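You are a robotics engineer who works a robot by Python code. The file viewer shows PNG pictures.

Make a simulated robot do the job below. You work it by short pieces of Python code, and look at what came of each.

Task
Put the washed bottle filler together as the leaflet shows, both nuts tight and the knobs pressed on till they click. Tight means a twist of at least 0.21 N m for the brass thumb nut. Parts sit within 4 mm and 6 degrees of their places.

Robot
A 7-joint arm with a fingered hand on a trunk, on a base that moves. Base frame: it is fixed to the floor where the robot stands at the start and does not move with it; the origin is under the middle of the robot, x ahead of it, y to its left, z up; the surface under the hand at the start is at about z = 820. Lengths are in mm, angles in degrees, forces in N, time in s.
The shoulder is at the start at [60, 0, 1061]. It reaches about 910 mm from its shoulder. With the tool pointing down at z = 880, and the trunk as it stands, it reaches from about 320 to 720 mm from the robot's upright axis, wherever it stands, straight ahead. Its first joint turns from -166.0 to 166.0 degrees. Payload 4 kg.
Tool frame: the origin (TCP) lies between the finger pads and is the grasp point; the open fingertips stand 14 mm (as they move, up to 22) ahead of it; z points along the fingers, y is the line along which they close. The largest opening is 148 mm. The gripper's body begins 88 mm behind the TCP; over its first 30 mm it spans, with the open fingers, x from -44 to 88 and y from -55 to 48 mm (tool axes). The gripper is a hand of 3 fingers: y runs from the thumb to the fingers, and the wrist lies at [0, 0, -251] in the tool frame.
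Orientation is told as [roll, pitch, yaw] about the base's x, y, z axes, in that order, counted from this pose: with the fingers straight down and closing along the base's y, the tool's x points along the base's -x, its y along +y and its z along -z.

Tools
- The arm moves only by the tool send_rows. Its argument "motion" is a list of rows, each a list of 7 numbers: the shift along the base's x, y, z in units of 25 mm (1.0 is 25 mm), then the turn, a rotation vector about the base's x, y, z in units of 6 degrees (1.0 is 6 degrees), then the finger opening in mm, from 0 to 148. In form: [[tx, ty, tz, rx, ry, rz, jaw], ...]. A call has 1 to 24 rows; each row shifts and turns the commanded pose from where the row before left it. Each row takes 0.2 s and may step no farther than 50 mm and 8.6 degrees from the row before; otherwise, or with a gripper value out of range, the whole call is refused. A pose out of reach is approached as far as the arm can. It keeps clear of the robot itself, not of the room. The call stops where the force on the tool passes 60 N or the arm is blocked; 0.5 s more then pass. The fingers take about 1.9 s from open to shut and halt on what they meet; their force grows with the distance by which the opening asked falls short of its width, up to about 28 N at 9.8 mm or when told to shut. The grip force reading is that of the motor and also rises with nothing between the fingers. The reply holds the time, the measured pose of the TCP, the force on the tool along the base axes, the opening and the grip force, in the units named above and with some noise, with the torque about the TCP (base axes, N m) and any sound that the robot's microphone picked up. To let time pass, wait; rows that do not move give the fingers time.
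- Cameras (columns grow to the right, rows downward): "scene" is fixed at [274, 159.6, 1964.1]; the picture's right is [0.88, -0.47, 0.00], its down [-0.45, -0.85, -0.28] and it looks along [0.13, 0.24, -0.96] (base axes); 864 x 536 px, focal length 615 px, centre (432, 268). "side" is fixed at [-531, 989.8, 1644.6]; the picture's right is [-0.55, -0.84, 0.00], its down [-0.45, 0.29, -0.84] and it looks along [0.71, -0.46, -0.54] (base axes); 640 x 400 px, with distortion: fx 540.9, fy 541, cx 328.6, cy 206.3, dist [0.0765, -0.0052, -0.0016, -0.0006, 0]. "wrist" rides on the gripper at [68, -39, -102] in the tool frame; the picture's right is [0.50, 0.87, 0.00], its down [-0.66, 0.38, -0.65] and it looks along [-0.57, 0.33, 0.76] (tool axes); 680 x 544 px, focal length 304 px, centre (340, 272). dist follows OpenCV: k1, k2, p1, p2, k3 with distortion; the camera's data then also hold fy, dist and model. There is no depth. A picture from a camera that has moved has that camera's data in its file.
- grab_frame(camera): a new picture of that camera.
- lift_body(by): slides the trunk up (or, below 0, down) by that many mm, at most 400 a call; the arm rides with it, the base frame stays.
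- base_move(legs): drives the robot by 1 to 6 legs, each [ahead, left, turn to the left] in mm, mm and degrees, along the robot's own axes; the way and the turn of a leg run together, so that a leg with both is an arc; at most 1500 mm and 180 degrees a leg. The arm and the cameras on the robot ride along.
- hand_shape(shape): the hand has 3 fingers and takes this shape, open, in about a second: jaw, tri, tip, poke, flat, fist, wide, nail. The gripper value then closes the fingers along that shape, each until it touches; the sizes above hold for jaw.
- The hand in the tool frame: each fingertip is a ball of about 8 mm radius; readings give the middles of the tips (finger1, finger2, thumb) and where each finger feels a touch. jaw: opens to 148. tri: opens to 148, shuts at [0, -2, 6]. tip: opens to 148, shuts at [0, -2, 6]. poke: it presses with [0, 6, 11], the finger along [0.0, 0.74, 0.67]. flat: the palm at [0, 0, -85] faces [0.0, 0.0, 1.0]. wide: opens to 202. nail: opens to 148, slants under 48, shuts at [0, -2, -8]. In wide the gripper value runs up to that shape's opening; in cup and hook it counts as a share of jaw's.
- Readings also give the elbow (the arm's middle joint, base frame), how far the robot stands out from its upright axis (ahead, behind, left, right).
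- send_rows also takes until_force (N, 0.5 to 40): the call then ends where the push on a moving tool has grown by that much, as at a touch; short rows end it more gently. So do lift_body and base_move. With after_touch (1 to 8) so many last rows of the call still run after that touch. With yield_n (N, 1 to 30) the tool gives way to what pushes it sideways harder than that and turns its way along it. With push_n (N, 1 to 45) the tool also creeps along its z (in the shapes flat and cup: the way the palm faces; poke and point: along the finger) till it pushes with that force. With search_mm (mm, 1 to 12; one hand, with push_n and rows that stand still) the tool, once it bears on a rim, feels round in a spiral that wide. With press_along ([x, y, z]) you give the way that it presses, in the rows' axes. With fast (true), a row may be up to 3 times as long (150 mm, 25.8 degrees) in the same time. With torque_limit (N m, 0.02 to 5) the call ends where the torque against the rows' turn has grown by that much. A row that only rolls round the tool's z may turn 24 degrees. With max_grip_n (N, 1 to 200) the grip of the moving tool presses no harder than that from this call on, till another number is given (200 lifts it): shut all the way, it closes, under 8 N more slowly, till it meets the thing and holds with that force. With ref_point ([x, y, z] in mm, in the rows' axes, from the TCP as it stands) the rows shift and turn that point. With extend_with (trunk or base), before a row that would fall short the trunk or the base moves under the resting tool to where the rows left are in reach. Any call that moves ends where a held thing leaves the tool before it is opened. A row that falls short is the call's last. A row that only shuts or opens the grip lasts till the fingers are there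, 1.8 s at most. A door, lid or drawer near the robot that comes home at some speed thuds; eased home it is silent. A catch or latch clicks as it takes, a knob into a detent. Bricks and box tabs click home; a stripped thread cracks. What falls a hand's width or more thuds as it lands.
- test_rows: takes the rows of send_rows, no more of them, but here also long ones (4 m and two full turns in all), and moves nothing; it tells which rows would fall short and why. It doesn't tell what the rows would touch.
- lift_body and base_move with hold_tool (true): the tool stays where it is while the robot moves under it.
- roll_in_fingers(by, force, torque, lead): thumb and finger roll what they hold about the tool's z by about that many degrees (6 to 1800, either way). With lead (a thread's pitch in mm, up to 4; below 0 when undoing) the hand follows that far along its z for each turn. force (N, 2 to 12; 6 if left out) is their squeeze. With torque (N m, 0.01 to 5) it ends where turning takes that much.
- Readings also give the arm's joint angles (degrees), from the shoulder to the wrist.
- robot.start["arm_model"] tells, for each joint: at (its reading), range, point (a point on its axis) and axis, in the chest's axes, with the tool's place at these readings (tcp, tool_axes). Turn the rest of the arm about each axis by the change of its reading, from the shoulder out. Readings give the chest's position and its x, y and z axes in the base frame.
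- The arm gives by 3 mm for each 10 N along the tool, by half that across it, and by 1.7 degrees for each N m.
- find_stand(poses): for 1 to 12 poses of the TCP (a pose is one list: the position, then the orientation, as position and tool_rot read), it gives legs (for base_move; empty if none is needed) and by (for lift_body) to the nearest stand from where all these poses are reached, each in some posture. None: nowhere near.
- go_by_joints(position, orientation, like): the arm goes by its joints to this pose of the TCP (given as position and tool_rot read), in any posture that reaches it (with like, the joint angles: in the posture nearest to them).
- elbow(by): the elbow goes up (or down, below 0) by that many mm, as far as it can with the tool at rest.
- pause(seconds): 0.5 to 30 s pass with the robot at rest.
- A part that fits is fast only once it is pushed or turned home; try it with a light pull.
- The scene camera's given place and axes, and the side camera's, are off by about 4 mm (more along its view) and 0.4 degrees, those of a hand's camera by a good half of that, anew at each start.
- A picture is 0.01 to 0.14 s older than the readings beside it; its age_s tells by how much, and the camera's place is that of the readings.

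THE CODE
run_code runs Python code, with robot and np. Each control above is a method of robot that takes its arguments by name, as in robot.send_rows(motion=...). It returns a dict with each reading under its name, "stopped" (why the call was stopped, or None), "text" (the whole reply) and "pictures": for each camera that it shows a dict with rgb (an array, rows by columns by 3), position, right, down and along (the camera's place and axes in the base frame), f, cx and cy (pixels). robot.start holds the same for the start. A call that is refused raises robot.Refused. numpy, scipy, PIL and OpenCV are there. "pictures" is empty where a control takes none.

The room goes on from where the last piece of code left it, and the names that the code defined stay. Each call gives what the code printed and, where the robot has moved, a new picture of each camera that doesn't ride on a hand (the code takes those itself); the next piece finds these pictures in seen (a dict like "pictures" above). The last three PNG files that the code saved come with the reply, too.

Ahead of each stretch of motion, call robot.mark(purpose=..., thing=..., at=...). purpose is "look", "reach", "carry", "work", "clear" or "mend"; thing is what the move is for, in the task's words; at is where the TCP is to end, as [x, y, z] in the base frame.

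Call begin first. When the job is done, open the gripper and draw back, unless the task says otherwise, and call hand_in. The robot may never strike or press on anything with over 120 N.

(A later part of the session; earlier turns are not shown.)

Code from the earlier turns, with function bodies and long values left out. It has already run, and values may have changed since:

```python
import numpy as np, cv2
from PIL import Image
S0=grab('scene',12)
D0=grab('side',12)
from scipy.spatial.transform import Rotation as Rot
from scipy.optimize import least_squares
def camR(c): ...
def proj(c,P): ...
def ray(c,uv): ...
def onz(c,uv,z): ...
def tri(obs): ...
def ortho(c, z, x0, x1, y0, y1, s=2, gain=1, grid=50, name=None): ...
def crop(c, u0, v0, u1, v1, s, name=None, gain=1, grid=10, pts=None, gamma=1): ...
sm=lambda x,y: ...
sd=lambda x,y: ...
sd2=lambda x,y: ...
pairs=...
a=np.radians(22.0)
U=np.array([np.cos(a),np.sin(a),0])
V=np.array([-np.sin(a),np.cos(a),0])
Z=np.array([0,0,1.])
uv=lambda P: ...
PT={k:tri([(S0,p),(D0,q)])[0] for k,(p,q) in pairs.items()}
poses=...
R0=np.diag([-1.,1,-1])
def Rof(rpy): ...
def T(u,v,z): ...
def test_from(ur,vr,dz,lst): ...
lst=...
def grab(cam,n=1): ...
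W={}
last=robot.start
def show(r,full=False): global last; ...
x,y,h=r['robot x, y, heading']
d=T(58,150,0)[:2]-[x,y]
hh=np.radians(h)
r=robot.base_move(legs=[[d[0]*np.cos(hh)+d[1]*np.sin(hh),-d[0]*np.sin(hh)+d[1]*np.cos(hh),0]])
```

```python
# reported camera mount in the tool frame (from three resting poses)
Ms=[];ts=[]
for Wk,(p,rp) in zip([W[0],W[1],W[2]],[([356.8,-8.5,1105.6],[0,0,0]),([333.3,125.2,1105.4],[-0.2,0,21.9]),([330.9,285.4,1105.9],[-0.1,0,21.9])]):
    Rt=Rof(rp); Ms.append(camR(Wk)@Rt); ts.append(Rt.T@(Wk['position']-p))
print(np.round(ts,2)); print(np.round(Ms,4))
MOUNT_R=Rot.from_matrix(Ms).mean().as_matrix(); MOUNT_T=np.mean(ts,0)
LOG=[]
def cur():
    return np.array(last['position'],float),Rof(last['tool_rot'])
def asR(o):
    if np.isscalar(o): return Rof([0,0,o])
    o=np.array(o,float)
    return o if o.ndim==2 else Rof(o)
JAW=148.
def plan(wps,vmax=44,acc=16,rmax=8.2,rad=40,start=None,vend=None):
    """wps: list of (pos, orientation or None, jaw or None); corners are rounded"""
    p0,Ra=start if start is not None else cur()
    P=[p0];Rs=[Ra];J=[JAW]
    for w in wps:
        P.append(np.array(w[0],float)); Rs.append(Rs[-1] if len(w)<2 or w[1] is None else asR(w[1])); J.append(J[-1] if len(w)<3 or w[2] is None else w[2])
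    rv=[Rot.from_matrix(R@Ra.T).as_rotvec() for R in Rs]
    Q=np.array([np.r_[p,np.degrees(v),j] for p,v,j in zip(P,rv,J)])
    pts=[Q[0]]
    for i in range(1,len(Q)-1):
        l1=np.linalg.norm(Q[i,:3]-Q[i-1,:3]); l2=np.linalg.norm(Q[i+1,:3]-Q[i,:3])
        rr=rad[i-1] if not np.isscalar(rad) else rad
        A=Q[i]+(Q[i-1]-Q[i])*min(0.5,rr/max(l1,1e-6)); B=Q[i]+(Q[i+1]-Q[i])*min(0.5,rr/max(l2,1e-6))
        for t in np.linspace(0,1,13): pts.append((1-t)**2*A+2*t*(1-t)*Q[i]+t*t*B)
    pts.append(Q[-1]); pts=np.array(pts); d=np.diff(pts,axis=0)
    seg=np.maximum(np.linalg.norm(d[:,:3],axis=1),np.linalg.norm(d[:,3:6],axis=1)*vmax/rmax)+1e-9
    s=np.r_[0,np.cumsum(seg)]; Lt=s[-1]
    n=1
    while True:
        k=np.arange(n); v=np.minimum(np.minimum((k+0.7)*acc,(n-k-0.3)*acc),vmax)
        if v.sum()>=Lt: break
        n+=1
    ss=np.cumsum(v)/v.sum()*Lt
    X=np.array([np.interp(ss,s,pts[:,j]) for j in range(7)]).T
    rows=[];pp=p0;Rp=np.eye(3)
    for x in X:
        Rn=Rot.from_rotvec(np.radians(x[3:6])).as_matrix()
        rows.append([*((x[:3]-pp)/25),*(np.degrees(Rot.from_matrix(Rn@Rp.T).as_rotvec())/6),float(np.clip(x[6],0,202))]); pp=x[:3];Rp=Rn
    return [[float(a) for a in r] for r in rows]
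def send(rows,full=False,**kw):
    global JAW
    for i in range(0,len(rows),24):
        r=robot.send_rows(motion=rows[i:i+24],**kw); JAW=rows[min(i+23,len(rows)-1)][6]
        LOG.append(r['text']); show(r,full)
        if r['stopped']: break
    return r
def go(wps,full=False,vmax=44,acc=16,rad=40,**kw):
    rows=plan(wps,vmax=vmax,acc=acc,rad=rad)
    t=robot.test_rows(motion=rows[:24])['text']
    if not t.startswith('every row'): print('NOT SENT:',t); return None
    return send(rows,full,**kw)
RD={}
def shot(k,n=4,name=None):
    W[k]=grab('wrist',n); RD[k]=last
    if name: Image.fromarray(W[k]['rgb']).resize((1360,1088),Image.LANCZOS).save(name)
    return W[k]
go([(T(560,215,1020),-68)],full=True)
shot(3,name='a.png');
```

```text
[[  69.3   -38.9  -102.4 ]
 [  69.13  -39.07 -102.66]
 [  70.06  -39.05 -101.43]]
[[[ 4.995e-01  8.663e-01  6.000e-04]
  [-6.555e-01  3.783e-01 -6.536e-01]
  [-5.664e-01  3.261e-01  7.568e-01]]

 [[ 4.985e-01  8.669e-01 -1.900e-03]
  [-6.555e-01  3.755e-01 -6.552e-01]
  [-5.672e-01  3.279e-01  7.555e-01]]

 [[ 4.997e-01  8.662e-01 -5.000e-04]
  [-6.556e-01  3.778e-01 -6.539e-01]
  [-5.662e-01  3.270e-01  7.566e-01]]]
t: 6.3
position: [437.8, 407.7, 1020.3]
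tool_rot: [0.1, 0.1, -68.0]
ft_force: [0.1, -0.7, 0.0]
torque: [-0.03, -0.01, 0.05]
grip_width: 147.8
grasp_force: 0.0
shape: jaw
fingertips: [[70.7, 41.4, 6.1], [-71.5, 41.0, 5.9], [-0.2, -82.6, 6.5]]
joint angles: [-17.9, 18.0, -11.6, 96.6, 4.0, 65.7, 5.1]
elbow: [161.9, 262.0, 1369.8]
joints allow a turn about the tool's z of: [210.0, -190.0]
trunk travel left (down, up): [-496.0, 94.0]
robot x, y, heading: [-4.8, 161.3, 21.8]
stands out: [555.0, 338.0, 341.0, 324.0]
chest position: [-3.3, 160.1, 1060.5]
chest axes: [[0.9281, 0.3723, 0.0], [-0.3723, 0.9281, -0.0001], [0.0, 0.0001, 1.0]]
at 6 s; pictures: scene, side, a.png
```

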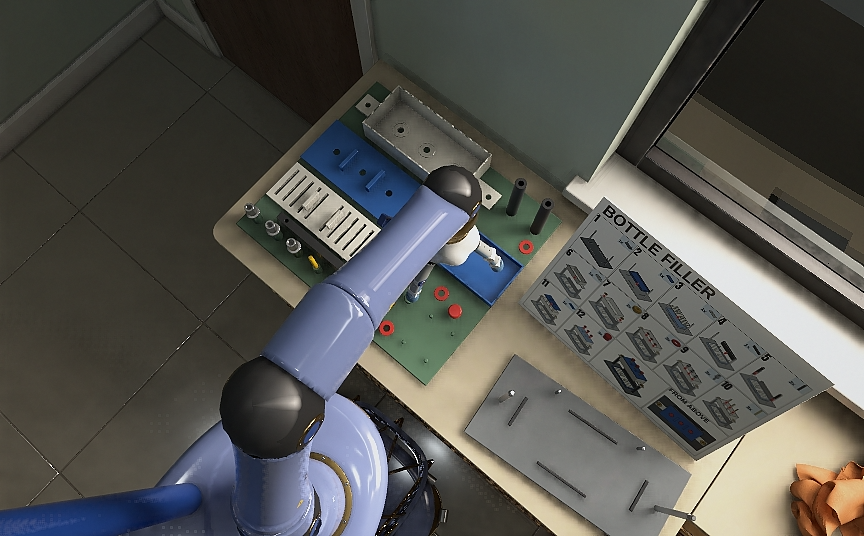

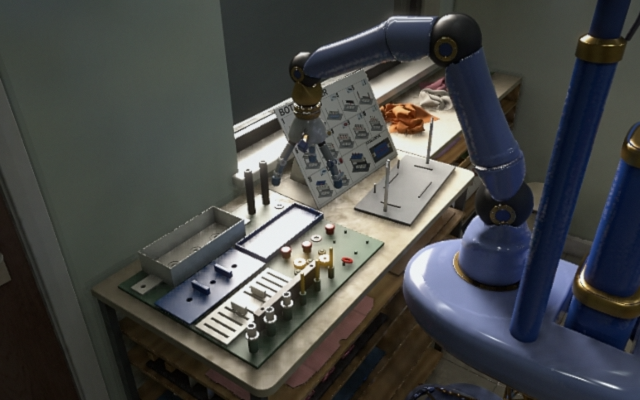

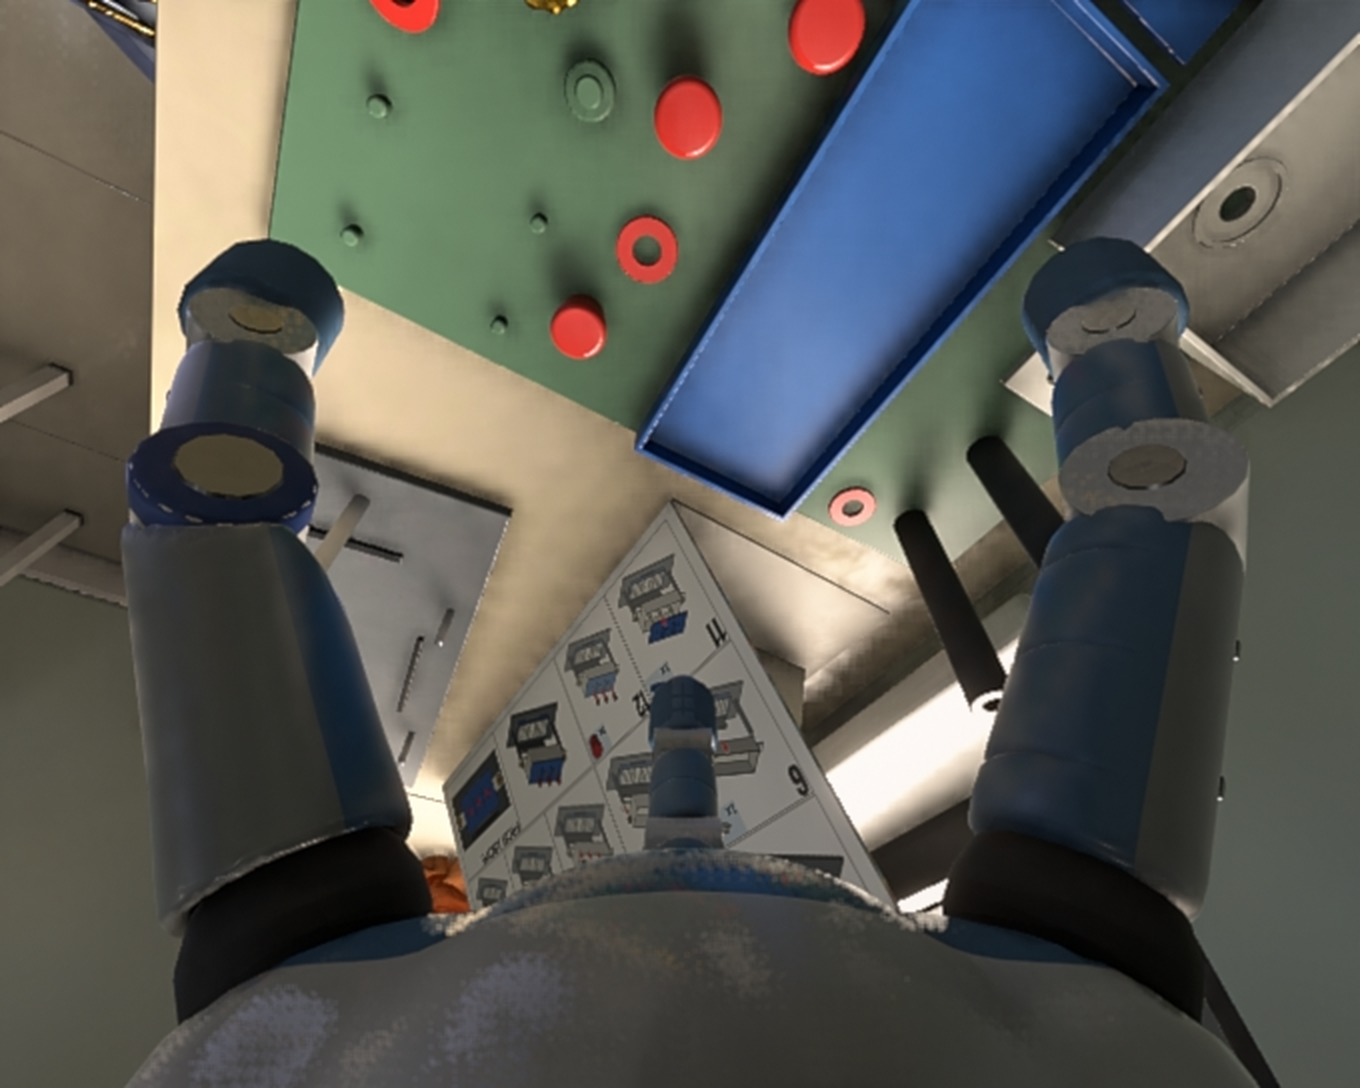

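```python
h2=lambda x,y:(x/2,y/2)
OBS={}
def add(view,d,f=h2):
    for k,p in d.items(): OBS.setdefault(k,{})[view]=np.array(f(*p) if f else p,float)
for k,(p,q) in pairs.items():
    if k in('baseBL','baseFL','matFL','matFR','matBL','postR','trayBL'): continue
    OBS[k]={'S':np.array(p),'D':np.array(q)}
add('S',{'pegA':(426,360.6),'pegB':(403.2,342),'pegC':(452.6,333.6),'pegD':(431.2,316),'baseBL':(514.5,354.5),'baseFL':(465,431),'matFR':(425.5,384.5),'ear2':sm(1074,509),'th3':sm(933,401)},None)
add('D',{'pegA':(367.2,241.3),'pegB':(355.7,252),'pegC':(345.6,231),'pegD':(334.2,241.2)},None)
add(1,{'seal1':(928,486),'seal2':(794,565),'seal3':(631,655),'matFR':(824,368),'baseFL':(702,263),'postL':(588,518),'pinL':(468,433),'tube2':(609,804),'pegA':(827,430),'pegB':(884,462),'pegC':(763,497),'pegD':(817,523),'tankBR':(723,785),'tankBL':(895,833),'tankFL':(958,797),'trayBR':(629,637),'lidh3':(908,698)})
add(2,{'seal1':(814,324),'seal2':(671,438),'seal3':(501,562),'matFR':(669,152),'baseBL':(427,310),'postL':(239,224),'pinL':(217,227),'tube2':(452,723),'tube1':(530,744),'ear2':(611,634),'lidh3':(825,617),'pegA':(682,242),'pegB':(758,290),'pegC':(618,341),'pegD':(688,379),'tankBR':(621,720),'tankFR':(680,659),'tankBL':(818,782),'tankFL':(891,732),'trayBR':(490,536),'barh2':(919,463)})
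add(3,{'seal2':(647,249),'seal3':(852,507),'pegB':(378,107),'pegA':(351,236),'pegD':(539,224),'pegC':(499,326),'baseBL':(510,514),'trayFR':(637,449),'trayBR':(785,519),'pinL':(441,643),'th3':(1238,203),'tankBR':(1271,406),'knob2':(688,118),'knob3':(578,331)})
add(0,{'postL':(455.2,300.7),'seal3':(450.8,339),'tube2':(466,413),'pegC':(505.5,253),'baseFL':(458,163.5),'pinL':(367.5,268),'pinR':(254.5,266),'tankFL':(654.5,371.3),'tankBL':(611,399)},None)
CAL={'S':np.zeros(6),'D':np.zeros(6),'W':np.zeros(6)}
def fix(c,d):
    R=camR(c); q=dict(c); q['position']=np.array(c['position'])+R.T@d[:3]
    R2=Rot.from_rotvec(np.radians(d[3:])).as_matrix()@R
    q['right'],q['down'],q['along']=R2; return q
def C(v,cal=None):
    cal=cal or CAL
    if isinstance(v,dict): return fix(v,cal['S'] if v['cx']==432 else cal['D'] if 'dist' in v else cal['W'])
    return fix(S0,cal['S']) if v=='S' else fix(D0,cal['D']) if v=='D' else fix(W[v],cal['W'])
def BA(verbose=True):
    keys=[k for k in OBS if len(OBS[k])>=2]
    X0=np.r_[CAL['S'],CAL['D'],CAL['W'],np.concatenate([tri([(C(v),p) for v,p in OBS[k].items()])[0] for k in keys])]
    views=set(v for k in keys for v in OBS[k])
    idx={v:[i for i,k in enumerate(keys) if v in OBS[k]] for v in views}
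    def res(X):
        cal={'S':X[:6],'D':X[6:12],'W':X[12:18]}; P=X[18:].reshape(-1,3); out=[]
        for v in views:
            out.append(((proj(C(v,cal),P[idx[v]])-np.array([OBS[keys[i]][v] for i in idx[v]]))/0.35).ravel())
        out+= [X[:6]/[4,4,8,.4,.4,.4],X[6:12]/[4,4,8,.4,.4,.4],X[12:18]/[2,2,3,.25,.25,.25]]
        return np.concatenate(out)
    s=least_squares(res,X0,loss='soft_l1')
    X=s.x; CAL.update({'S':X[:6],'D':X[6:12],'W':X[12:18]})
    sdv=np.sqrt(np.diag(np.linalg.inv(s.jac.T@s.jac)))
    print({k:v.round(2) for k,v in CAL.items()},sdv[12:18].round(2))
    for i,k in enumerate(keys):
        PT[k]=X[18+3*i:21+3*i]
        if verbose: print(k,uv(PT[k]),sdv[18+3*i:21+3*i].round(1),{v:tuple((proj(C(v),PT[k])[0]-p).round(1).tolist()) for v,p in OBS[k].items()})
BA()
```

```text
{'S': array([ 1.01, -1.99,  0.84, -0.12, -0.18, -0.08]), 'D': array([ 0.85,  1.48, -6.23,  0.09, -0.09, -0.19]), 'W': array([-0.64, -0.46, -1.25, -0.17,  0.16, -0.06])} [0.74 1.55 1.86 0.08 0.1  0.06]
tube1 [763.3 208.4 955.6] [1.1 0.9 2.9] {'S': (0.0, 0.5), 'D': (-0.2, 1.0), 2: (-0.0, 0.4)}
tube2 [762.5 148.8 956.7] [1.  0.6 2.7] {'S': (0.3, 0.1), 'D': (-0.0, -0.1), 1: (-1.4, -0.2), 2: (0.2, 0.3), 0: (0.8, -0.2)}
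tankhole [756.4 581.9 828.8] [1.2 1.4 3. ] {'S': (0.0, -0.2), 'D': (0.2, 0.1)}
tankFL [701.  541.2 876.4] [1.  1.4 2.9] {'S': (-0.2, 0.3), 'D': (-0.5, -0.3), 1: (-0.4, -1.1), 2: (-0.4, 1.2), 0: (0.6, -0.3)}
tankFR [701.7 304.4 877.7] [0.9 0.9 2.8] {'S': (-0.2, 0.3), 'D': (-0.3, -0.0), 2: (-0.2, 0.1)}
tankBR [809.3 301.7 878.2] [1.  0.7 2.7] {'S': (0.1, -0.2), 'D': (0.0, -0.5), 1: (-0.1, -0.1), 2: (0.1, 0.5), 3: (-0.1, -0.3)}
tankBL [811.5 540.1 875.4] [1.3 1.4 2.9] {'S': (0.5, -0.1), 'D': (-0.1, -0.2), 1: (-3.6, -0.3), 2: (0.3, 0.2), 0: (3.4, -1.6)}
lidh1 [634.1 557.6 833. ] [1.  1.2 2.9] {'S': (0.0, -0.1), 'D': (0.1, 0.0)}
lidh2 [633.5 487.4 833.6] [1.  1.1 2.9] {'S': (0.0, -0.1), 'D': (0.1, 0.0)}
lidh3 [633.2 417.2 833.4] [0.8 0.9 2.8] {'S': (-0.0, 0.1), 'D': (0.1, 0.1), 1: (-1.2, -0.1), 2: (0.4, 0.5)}
noz1 [428.5 581.7 889.6] [0.9 1.1 2.6] {'S': (0.0, -0.1), 'D': (0.1, 0.0)}
noz2 [427.9 527.3 890.1] [0.9 1.  2.6] {'S': (-0.0, 0.1), 'D': (-0.1, -0.0)}
noz3 [428.  473.3 890.3] [0.9 1.  2.6] {'S': (-0.0, 0.2), 'D': (-0.3, -0.1)}
rod1 [427.8 419.2 907.6] [0.8 0.9 2.6] {'S': (-0.0, 0.1), 'D': (-0.1, -0.0)}
rod2 [428.1 364.8 908.1] [0.7 0.8 2.6] {'S': (-0.0, 0.1), 'D': (-0.1, -0.0)}
rod3 [428.  311.  908.7] [0.7 0.8 2.6] {'S': (-0.0, 0.2), 'D': (-0.2, -0.0)}
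barh1 [456.8 518.  868.6] [0.9 1.  2.7] {'S': (0.0, -0.0), 'D': (0.0, 0.0)}
barh2 [457.2 347.2 867.2] [0.5 0.7 2.6] {'S': (0.2, -0.1), 'D': (0.1, 0.1), 2: (0.1, 0.0)}
nut1 [509.9 321.6 839.1] [0.8 0.8 2.7] {'S': (0.0, -0.1), 'D': (0.2, 0.0)}
nut2 [468.8 276.6 838.5] [0.7 0.7 2.7] {'S': (0.0, -0.1), 'D': (0.1, 0.0)}
knob1 [562.3 307.8 845.7] [0.8 0.8 2.8] {'S': (0.0, -0.2), 'D': (0.2, 0.1)}
knob2 [533.4 261.4 846.2] [0.4 0.4 2.8] {'S': (-0.4, -0.2), 'D': (0.2, 0.1), 3: (0.0, 0.1)}
knob3 [530.3 165.4 844.1] [0.5 0.6 2.9] {'S': (-0.2, -0.2), 'D': (0.1, 0.4), 3: (-0.0, 0.2)}
seal1 [425.7 243.7 831.3] [0.6 0.6 2.6] {'S': (-0.1, 0.1), 'D': (0.0, -0.1), 1: (-0.9, -0.1), 2: (0.5, 0.1)}
seal2 [543.2 208.4 827. ] [0.4 0.4 2.6] {'S': (-0.0, 0.2), 'D': (0.2, 0.1), 1: (-0.0, -0.4), 2: (1.0, 0.4), 3: (0.1, 0.3)}
seal3 [720.3 140.7 826.6] [0.8 0.5 2.7] {'S': (0.0, 0.4), 'D': (0.1, 0.2), 1: (-0.7, -0.3), 2: (0.1, 0.0), 3: (0.2, 0.1), 0: (0.6, 0.2)}
trayFL [585.9 359.8 836.7] [0.9 1.  2.8] {'S': (-0.0, 0.3), 'D': (-0.4, -0.1)}
trayFR [584.  119.6 839.3] [0.7 0.6 2.8] {'S': (0.3, -0.4), 'D': (-0.1, 0.0), 3: (-0.2, -0.1)}
trayBR [681.1 121.6 841.8] [0.7 0.4 2.6] {'S': (-0.5, -0.9), 'D': (-0.7, -1.2), 1: (-0.1, -0.0), 2: (-0.2, -1.0), 3: (-0.1, 0.0)}
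grFL [477.1 604.7 831.2] [1.  1.2 2.8] {'S': (0.0, -0.1), 'D': (0.1, 0.0)}
grBL [567.7 603.5 830. ] [1.  1.2 2.8] {'S': (-0.0, 0.0), 'D': (-0.0, -0.0)}
grBR [565.3 373.4 828.7] [0.9 1.2 2.8] {'S': (0.1, -0.4), 'D': (0.6, 0.1)}
postL [459.7  -1.2 986.4] [0.6 0.3 2.5] {'S': (-0.0, -0.5), 'D': (0.1, 0.3), 1: (-1.7, -0.8), 2: (0.0, -0.0), 0: (0.8, 0.3)}
pinL [535.  -70.6 856.5] [0.6 0.6 2.6] {'S': (0.9, -0.6), 'D': (-0.2, 0.3), 1: (-1.3, -0.7), 2: (0.5, -0.2), 3: (-0.2, 0.2), 0: (0.8, 0.7)}
pinR [ 548.2 -239.   861.4] [1.2 0.6 3.2] {'S': (0.3, -0.1), 'D': (0.1, -1.3), 0: (0.2, -0.4)}
pegA [426.4 148.8 829.2] [0.3 0.3 2.5] {'S': (-0.2, 0.1), 'D': (0.0, 0.0), 1: (-0.8, -0.0), 2: (0.0, 0.2), 3: (-0.1, -0.1)}
pegB [426.6 202.5 828.8] [0.4 0.3 2.5] {'S': (0.4, 0.0), 'D': (0.2, 0.0), 1: (-0.5, -0.1), 2: (0.5, 0.2), 3: (-0.0, -0.1)}
pegC [496.7 142.5 829.3] [0.3 0.3 2.5] {'S': (-0.0, 0.2), 'D': (-0.2, 0.1), 1: (-0.8, -0.3), 2: (0.3, -0.1), 3: (0.1, 0.1), 0: (0.8, 0.3)}
pegD [497.  194.6 829.2] [0.3 0.3 2.5] {'S': (-0.0, 0.0), 'D': (-0.0, -0.4), 1: (-0.9, -0.1), 2: (0.5, 0.0), 3: (0.0, -0.0)}
baseBL [540.8  30.3 824.2] [0.4 0.4 2.6] {'S': (-0.1, 0.1), 2: (-0.2, 0.1), 3: (-0.0, -0.1)}
baseFL [374.7  15.9 824.7] [0.5 0.7 3.1] {'S': (-0.9, -0.1), 1: (-0.0, -0.5), 0: (-0.1, 0.9)}
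matFR [392.4 121.3 822.7] [0.5 0.5 3. ] {'S': (-0.2, 0.6), 1: (-0.3, 0.1), 2: (0.1, 0.1)}
ear2 [754.8 260.7 828.6] [1.3 1.2 3.2] {'S': (0.2, 0.1), 2: (0.2, 0.0)}
th3 [754.7 351.5 829.7] [1.5 1.3 3.3] {'S': (0.1, 0.1), 3: (0.0, -0.0)}
at 6 s; pictures: none, as the robot has not moved
```

```python
def bil(a,p):
    m=np.asarray(p,np.float32).reshape(1,-1,2)-0.5
    out=[]
    for i in range(0,m.shape[1],30000):
        out.append(cv2.remap(a,m[:,i:i+30000,0].copy(),m[:,i:i+30000,1].copy(),cv2.INTER_CUBIC)[0])
    return np.concatenate(out)
def rect(cx,cy,z,yaw,L,Wd):
    a=np.radians(yaw); e1=np.array([np.cos(a),np.sin(a),0]); e2=np.array([-np.sin(a),np.cos(a),0]); c=np.array([cx,cy,z])
    return np.array([c-e1*Wd/2+e2*L/2,c-e1*Wd/2-e2*L/2,c+e1*Wd/2-e2*L/2,c+e1*Wd/2+e2*L/2,c-e1*Wd/2+e2*L/2])
def circ(P,r,n=40,R=None):
    t=np.linspace(0,2*np.pi,n+1); q=np.c_[r*np.cos(t),r*np.sin(t),0*t]
    return np.array(P)+(q if R is None else q@R.T)
def view(c,box,s,name,curves=(),pts=None,gain=1,gamma=1,grid=20):
    u0,v0,u1,v1=box
    im=crop(c,u0,v0,u1,v1,s,None,gain,grid,pts,gamma)
    ov=im.copy()
    for cu in curves:
        cu=np.array(cu); 
        if len(cu)<12: cu=np.concatenate([np.linspace(cu[i],cu[i+1],20) for i in range(len(cu)-1)])
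        ok=((cu-c['position'])@camR(c)[2])>5
        p=(proj(c,cu[ok])-[u0,v0])*s-0.5
        cv2.polylines(ov,[np.round(p*16).astype(np.int32)],False,(255,0,255),1,cv2.LINE_AA,4)
    im=cv2.addWeighted(ov,0.75,im,0.25,0)
    if name: Image.fromarray(im).save(name)
    return im
def orthoT(c,z,u0,u1,v0,v1,s,name=None,gain=1,gamma=1,grid=10,ang=22,org=(0,0),curves=()):
    # up = +u, left = +v, in a frame turned by ang
    a=np.radians(ang); e1=np.array([np.cos(a),np.sin(a),0]); e2=np.array([-np.sin(a),np.cos(a),0]); o=np.array([org[0],org[1],0])
    us=u1-(np.arange(int((u1-u0)*s))+.5)/s; vs=v1-(np.arange(int((v1-v0)*s))+.5)/s
    A,B=np.meshgrid(us,vs,indexing='ij')
    p=proj(c,o+A.reshape(-1,1)*e1+B.reshape(-1,1)*e2+Z*z).astype(np.float32)-0.5
    im=cv2.remap(c['f32'],p[:,0].reshape(A.shape),p[:,1].reshape(A.shape),cv2.INTER_CUBIC)
    im=np.clip(255*(np.clip(im*gain,0,255)/255)**gamma,0,255).astype(np.uint8)
    if grid:
        for u in np.arange(np.ceil(u0/grid)*grid,u1,grid):
            r=int((u1-u)*s); cv2.putText(im,'%d'%u,(2,r+4),0,0.4,(255,255,0),1)
            for v in np.arange(np.ceil(v0/grid)*grid,v1,grid): cv2.circle(im,(int((v1-v)*s),r),1,(0,255,255),-1)
        for v in np.arange(np.ceil(v0/grid)*grid,v1,grid): cv2.putText(im,'%d'%v,(int((v1-v)*s)-10,12),0,0.4,(255,255,0),1)
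    for cu in curves:
        cu=np.array(cu)-o; p=np.c_[(v1-cu@e2)*s,(u1-cu@e1)*s]-0.5
        cv2.polylines(im,[np.round(p*16).astype(np.int32)],False,(255,0,255),1,cv2.LINE_AA,4)
    if name: Image.fromarray(im).save(name)
    return im
orthoT(C(3),839,520,740,100,380,5,'a.png',gamma=0.8)
S1=grab('scene',8)
pc=T(473,-160,0)
ims=[orthoT(C(v),829,-100,100,-200,200,4,None,gamma=0.8,ang=27,org=pc[:2]) for v in (S1,0,1)]
Image.fromarray(np.vstack(ims[:2])).save('b.png'); Image.fromarray(ims[2]).save('c.png')
```

```text
at 6 s; pictures: a.png, b.png, c.png
```

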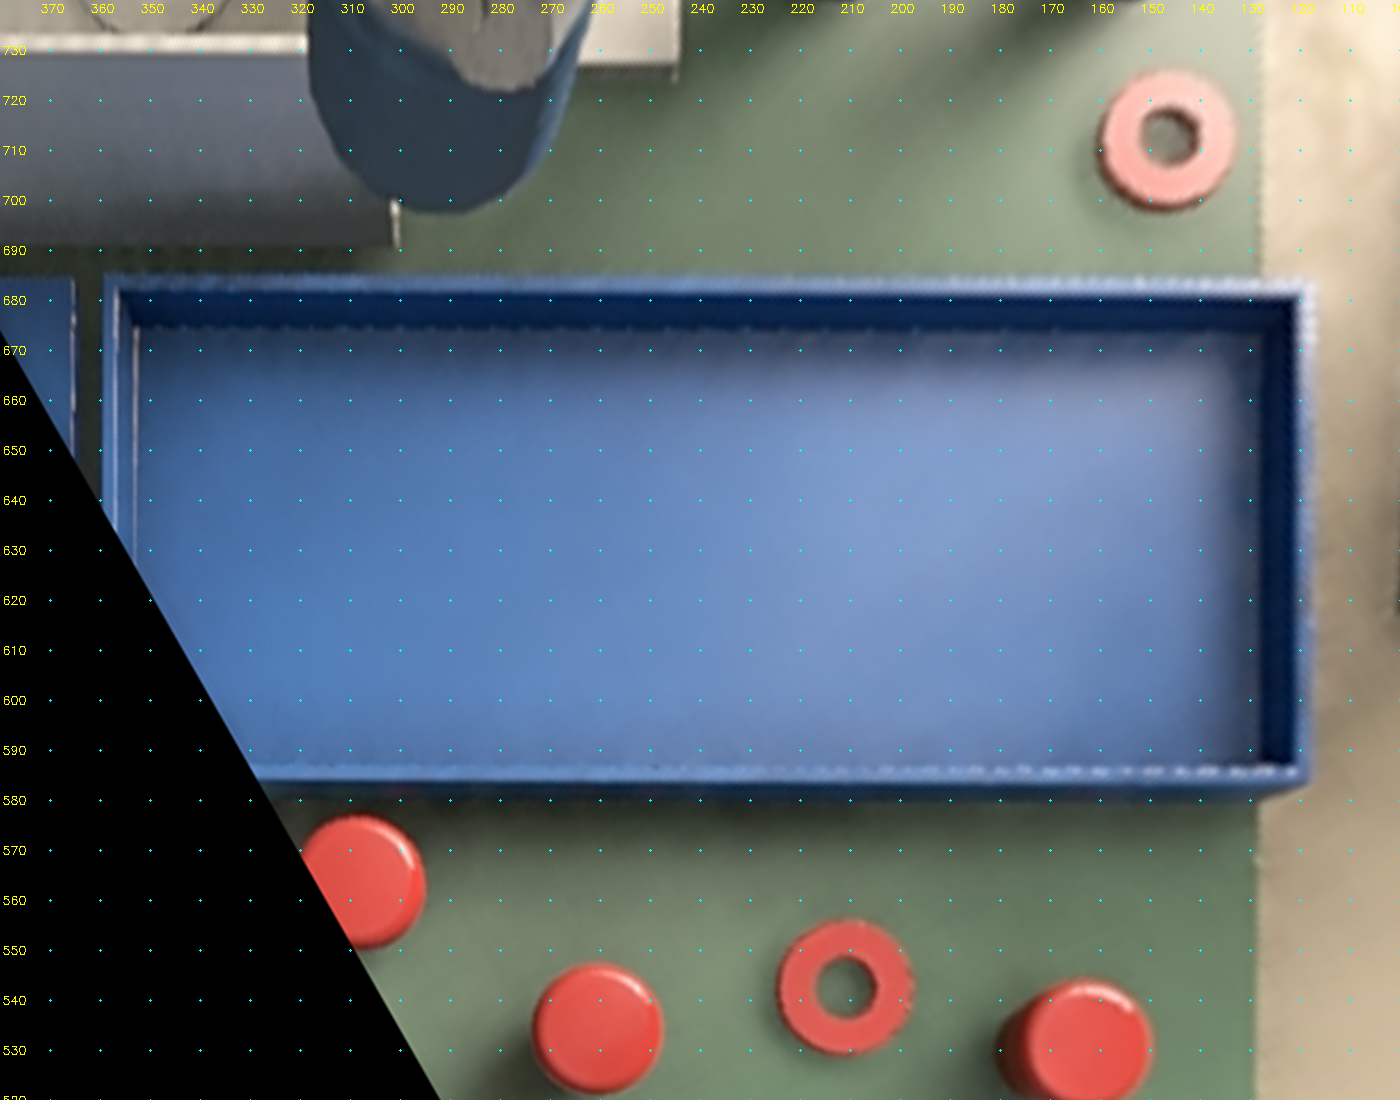

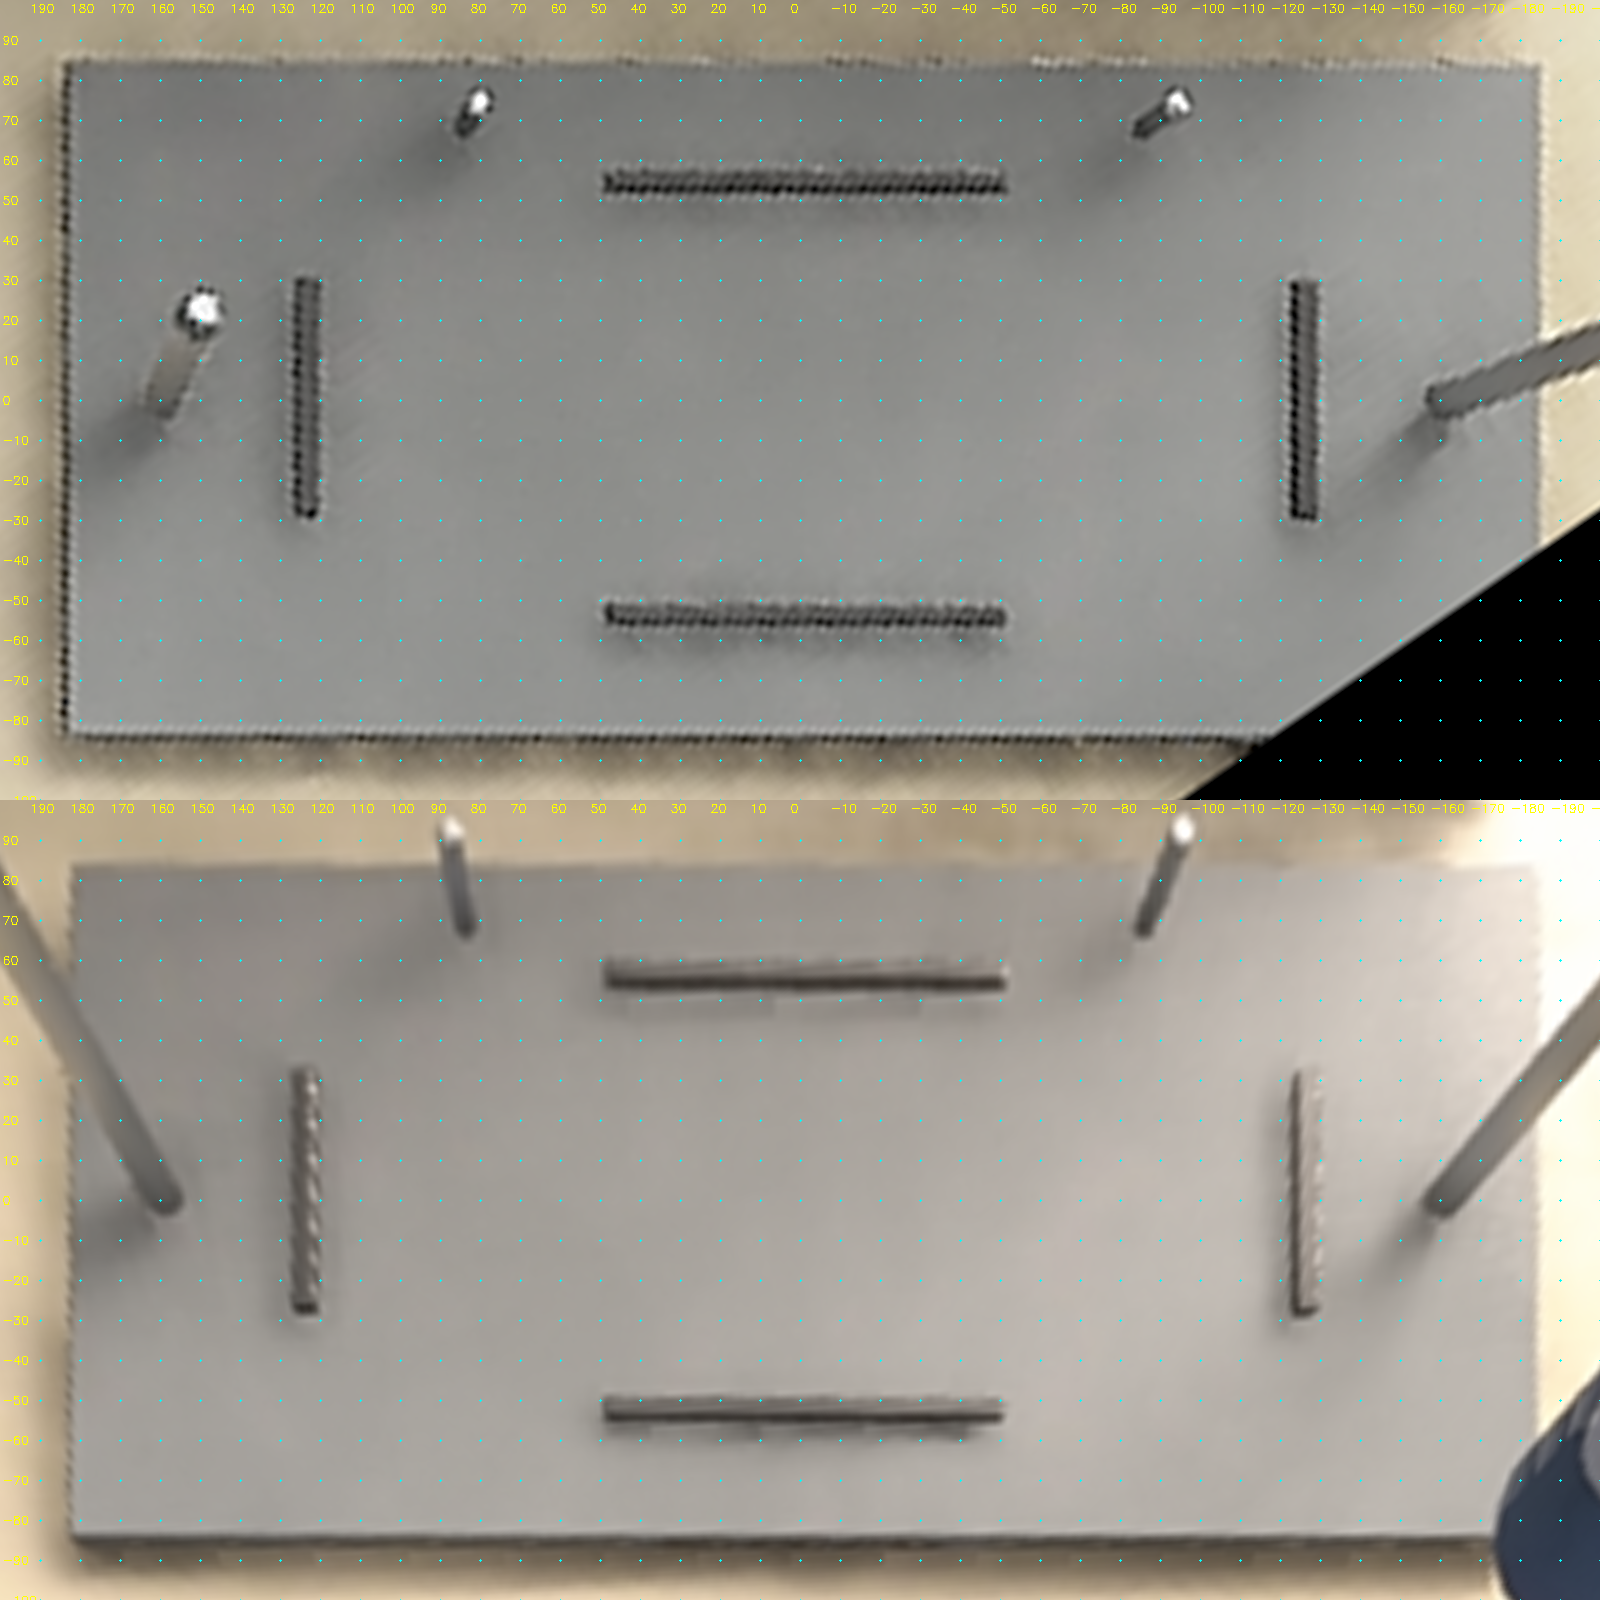

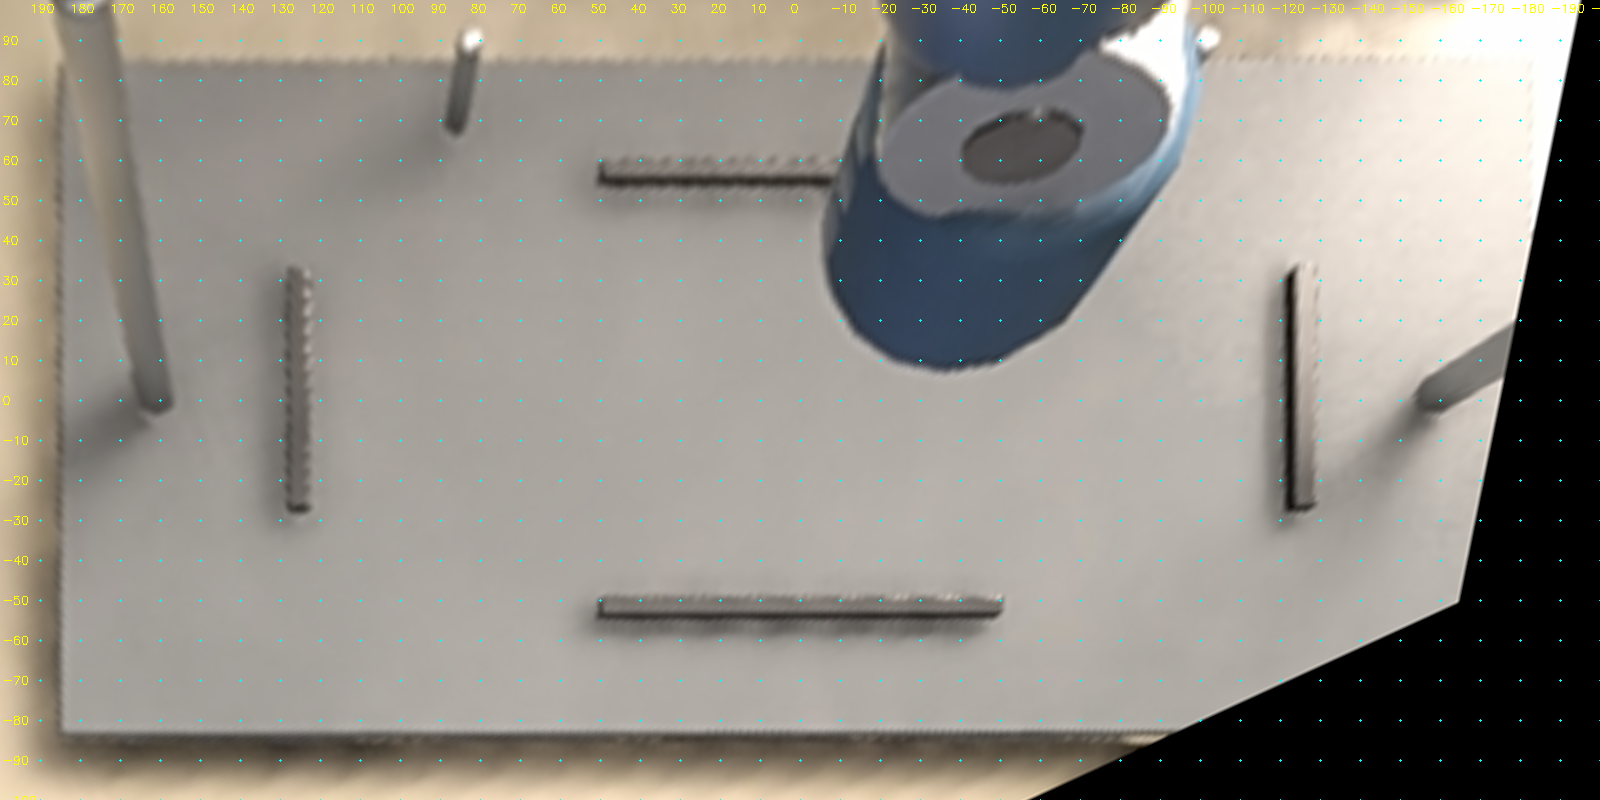

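```python
go([(T(654.5,215,930),-68),(T(654.5,215,872),-68)],rad=50)
shot(4,name='a.png')
tr=rect(*T(634.2,238.5,0)[:2],839,22,240,100)
orthoT(C(4),839,560,730,100,330,6,'b.png',gamma=0.8,curves=[tr]+[circ((cur()[0]+cur()[1]@np.array(f)),8) for f in last['fingertips']])
```

```text
t 8.3 stop None pos [527.6, 444.6, 871.5] uv [655.7 214.6 871.5] rot [0.0, 0.1, -68.1] F [0.5, 0.4, 0.0] M [0.04, 0.01, 0.0] w 147.8 g 0.1
    {"joints allow a turn about the tool's z of": [200.0, -210.0]}
at 8 s; pictures: scene, side, a.png, b.png
```

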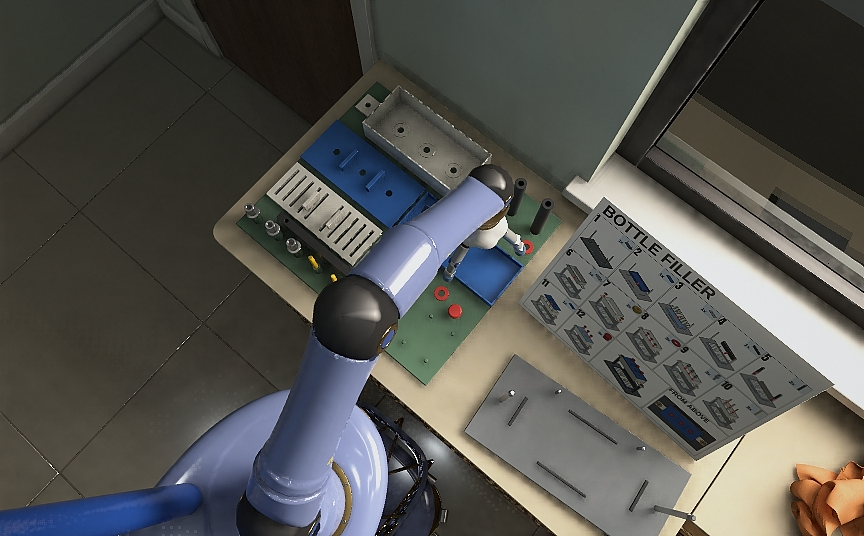

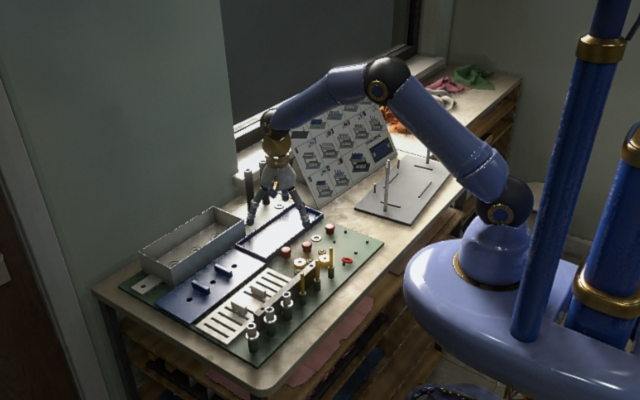

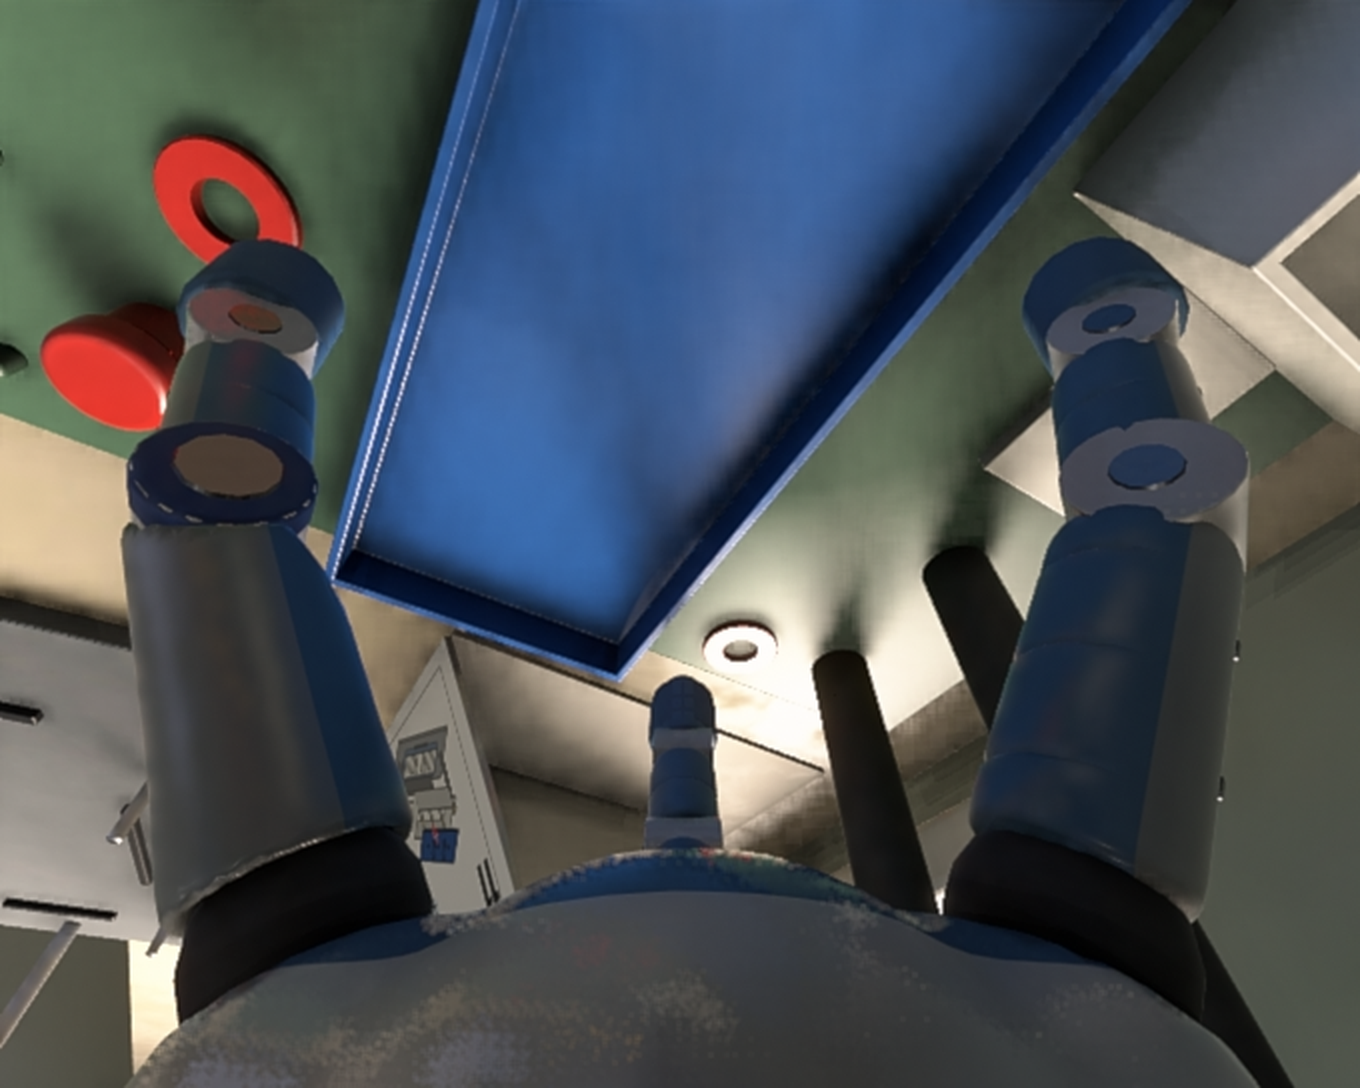

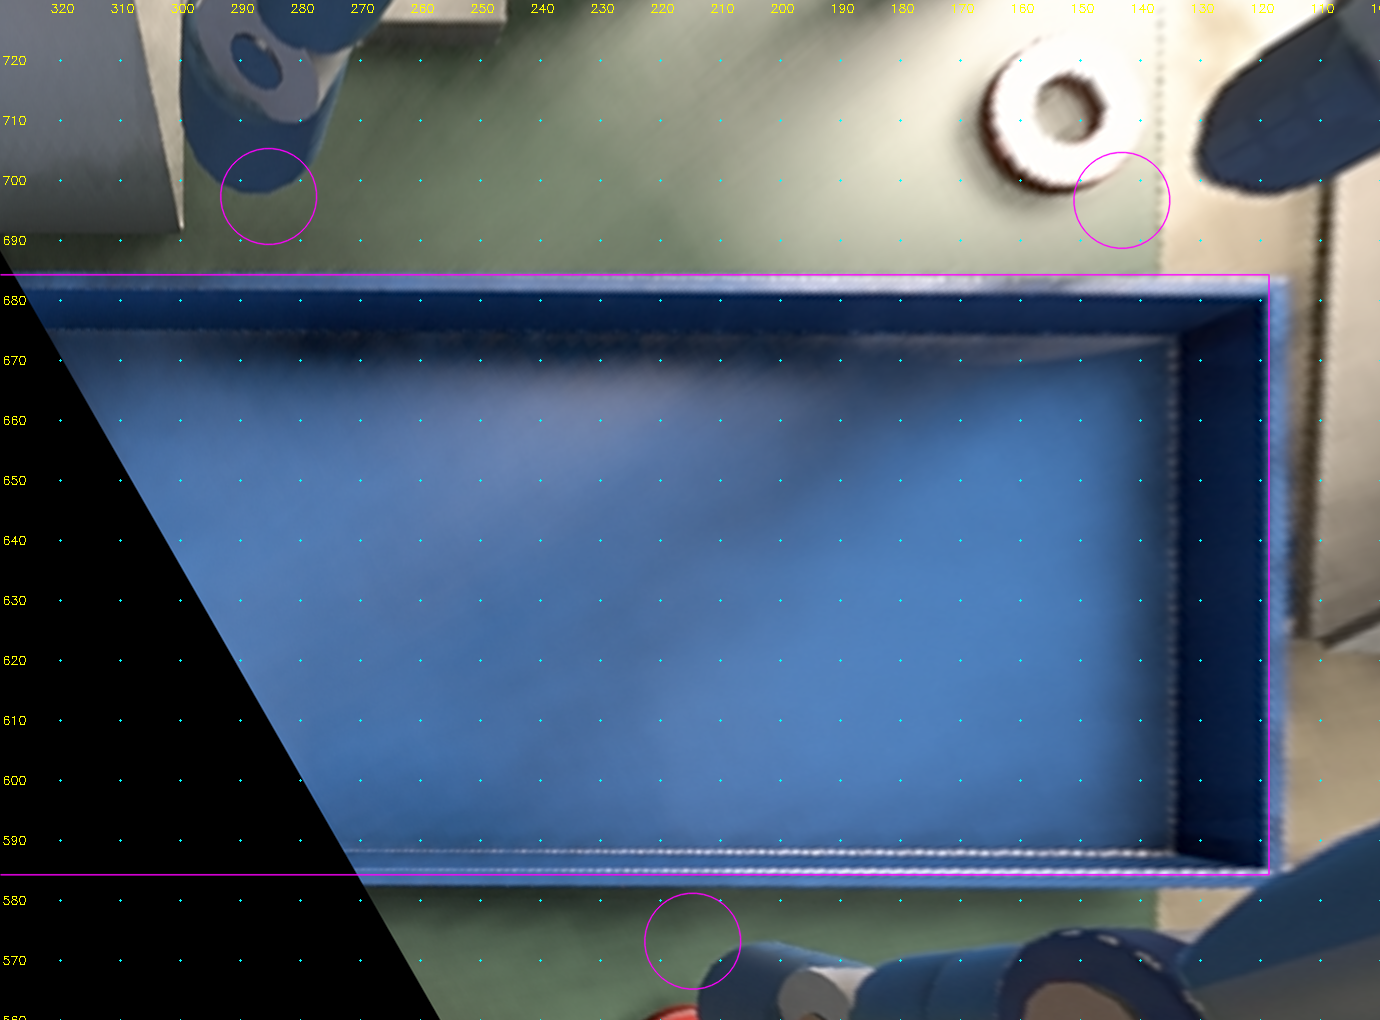

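```python
def tips(r=None):
    r=r or last
    return np.array(r['position'])+np.array(r['fingertips'])@Rof(r['tool_rot']).T
def ballcurves(c,r=None,rad=8):
    out=[]
    for P in tips(r):
        d=P-c['position']; d/=np.linalg.norm(d); e1=np.cross(d,[0,0,1.]); e1/=np.linalg.norm(e1)
        out.append(circ(P,rad,R=np.c_[e1,np.cross(d,e1),d]))
    return out
view(C(4),(60,90,640,400),2.6,'a.png',curves=ballcurves(C(4)),gamma=0.7)
p,_=cur(); d=T(654.3,215,848)-p
rows=[[*(d/25*f),0,0,0,148] for f in (0.5,0.5)]+[[0,0,-2/25,0,0,0,148]]*9
r=send(rows,until_force=3,full=True)
```

```text
t: 10.9
position: [525.7, 444.9, 841.6]
tool_rot: [0.0, 0.1, -68.1]
ft_force: [-0.9, 0.0, 1.8]
torque: [0.0, -0.01, -0.03]
grip_width: 147.8
grasp_force: 0.0
shape: jaw
fingertips: [[70.7, 41.4, 6.1], [-71.5, 41.0, 5.9], [-0.2, -82.6, 6.5]]
touch: [[71.4, 41.3, 14.0], [-71.4, 41.6, 13.2], [0.1, -82.0, 12.9]]
joint angles: [-12.9, 46.5, -8.8, 83.1, 8.3, 51.0, 1.5]
elbow: [275.0, 329.9, 1268.8]
joints allow a turn about the tool's z of: [200.0, -210.0]
trunk travel left (down, up): [-496.0, 94.0]
robot x, y, heading: [-4.8, 161.3, 21.8]
stands out: [650.0, 338.0, 341.0, 324.0]
chest position: [-3.3, 160.1, 1060.5]
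chest axes: [[0.9281, 0.3723, 0.0], [-0.3723, 0.9281, -0.0001], [0.0, 0.0001, 1.0]]
stopped in row 8: the force on the tool changed by as much as was asked; the commanded pose now lies on the row's line, as far along as the tool got
at 11 s; pictures: scene, side, a.png
```

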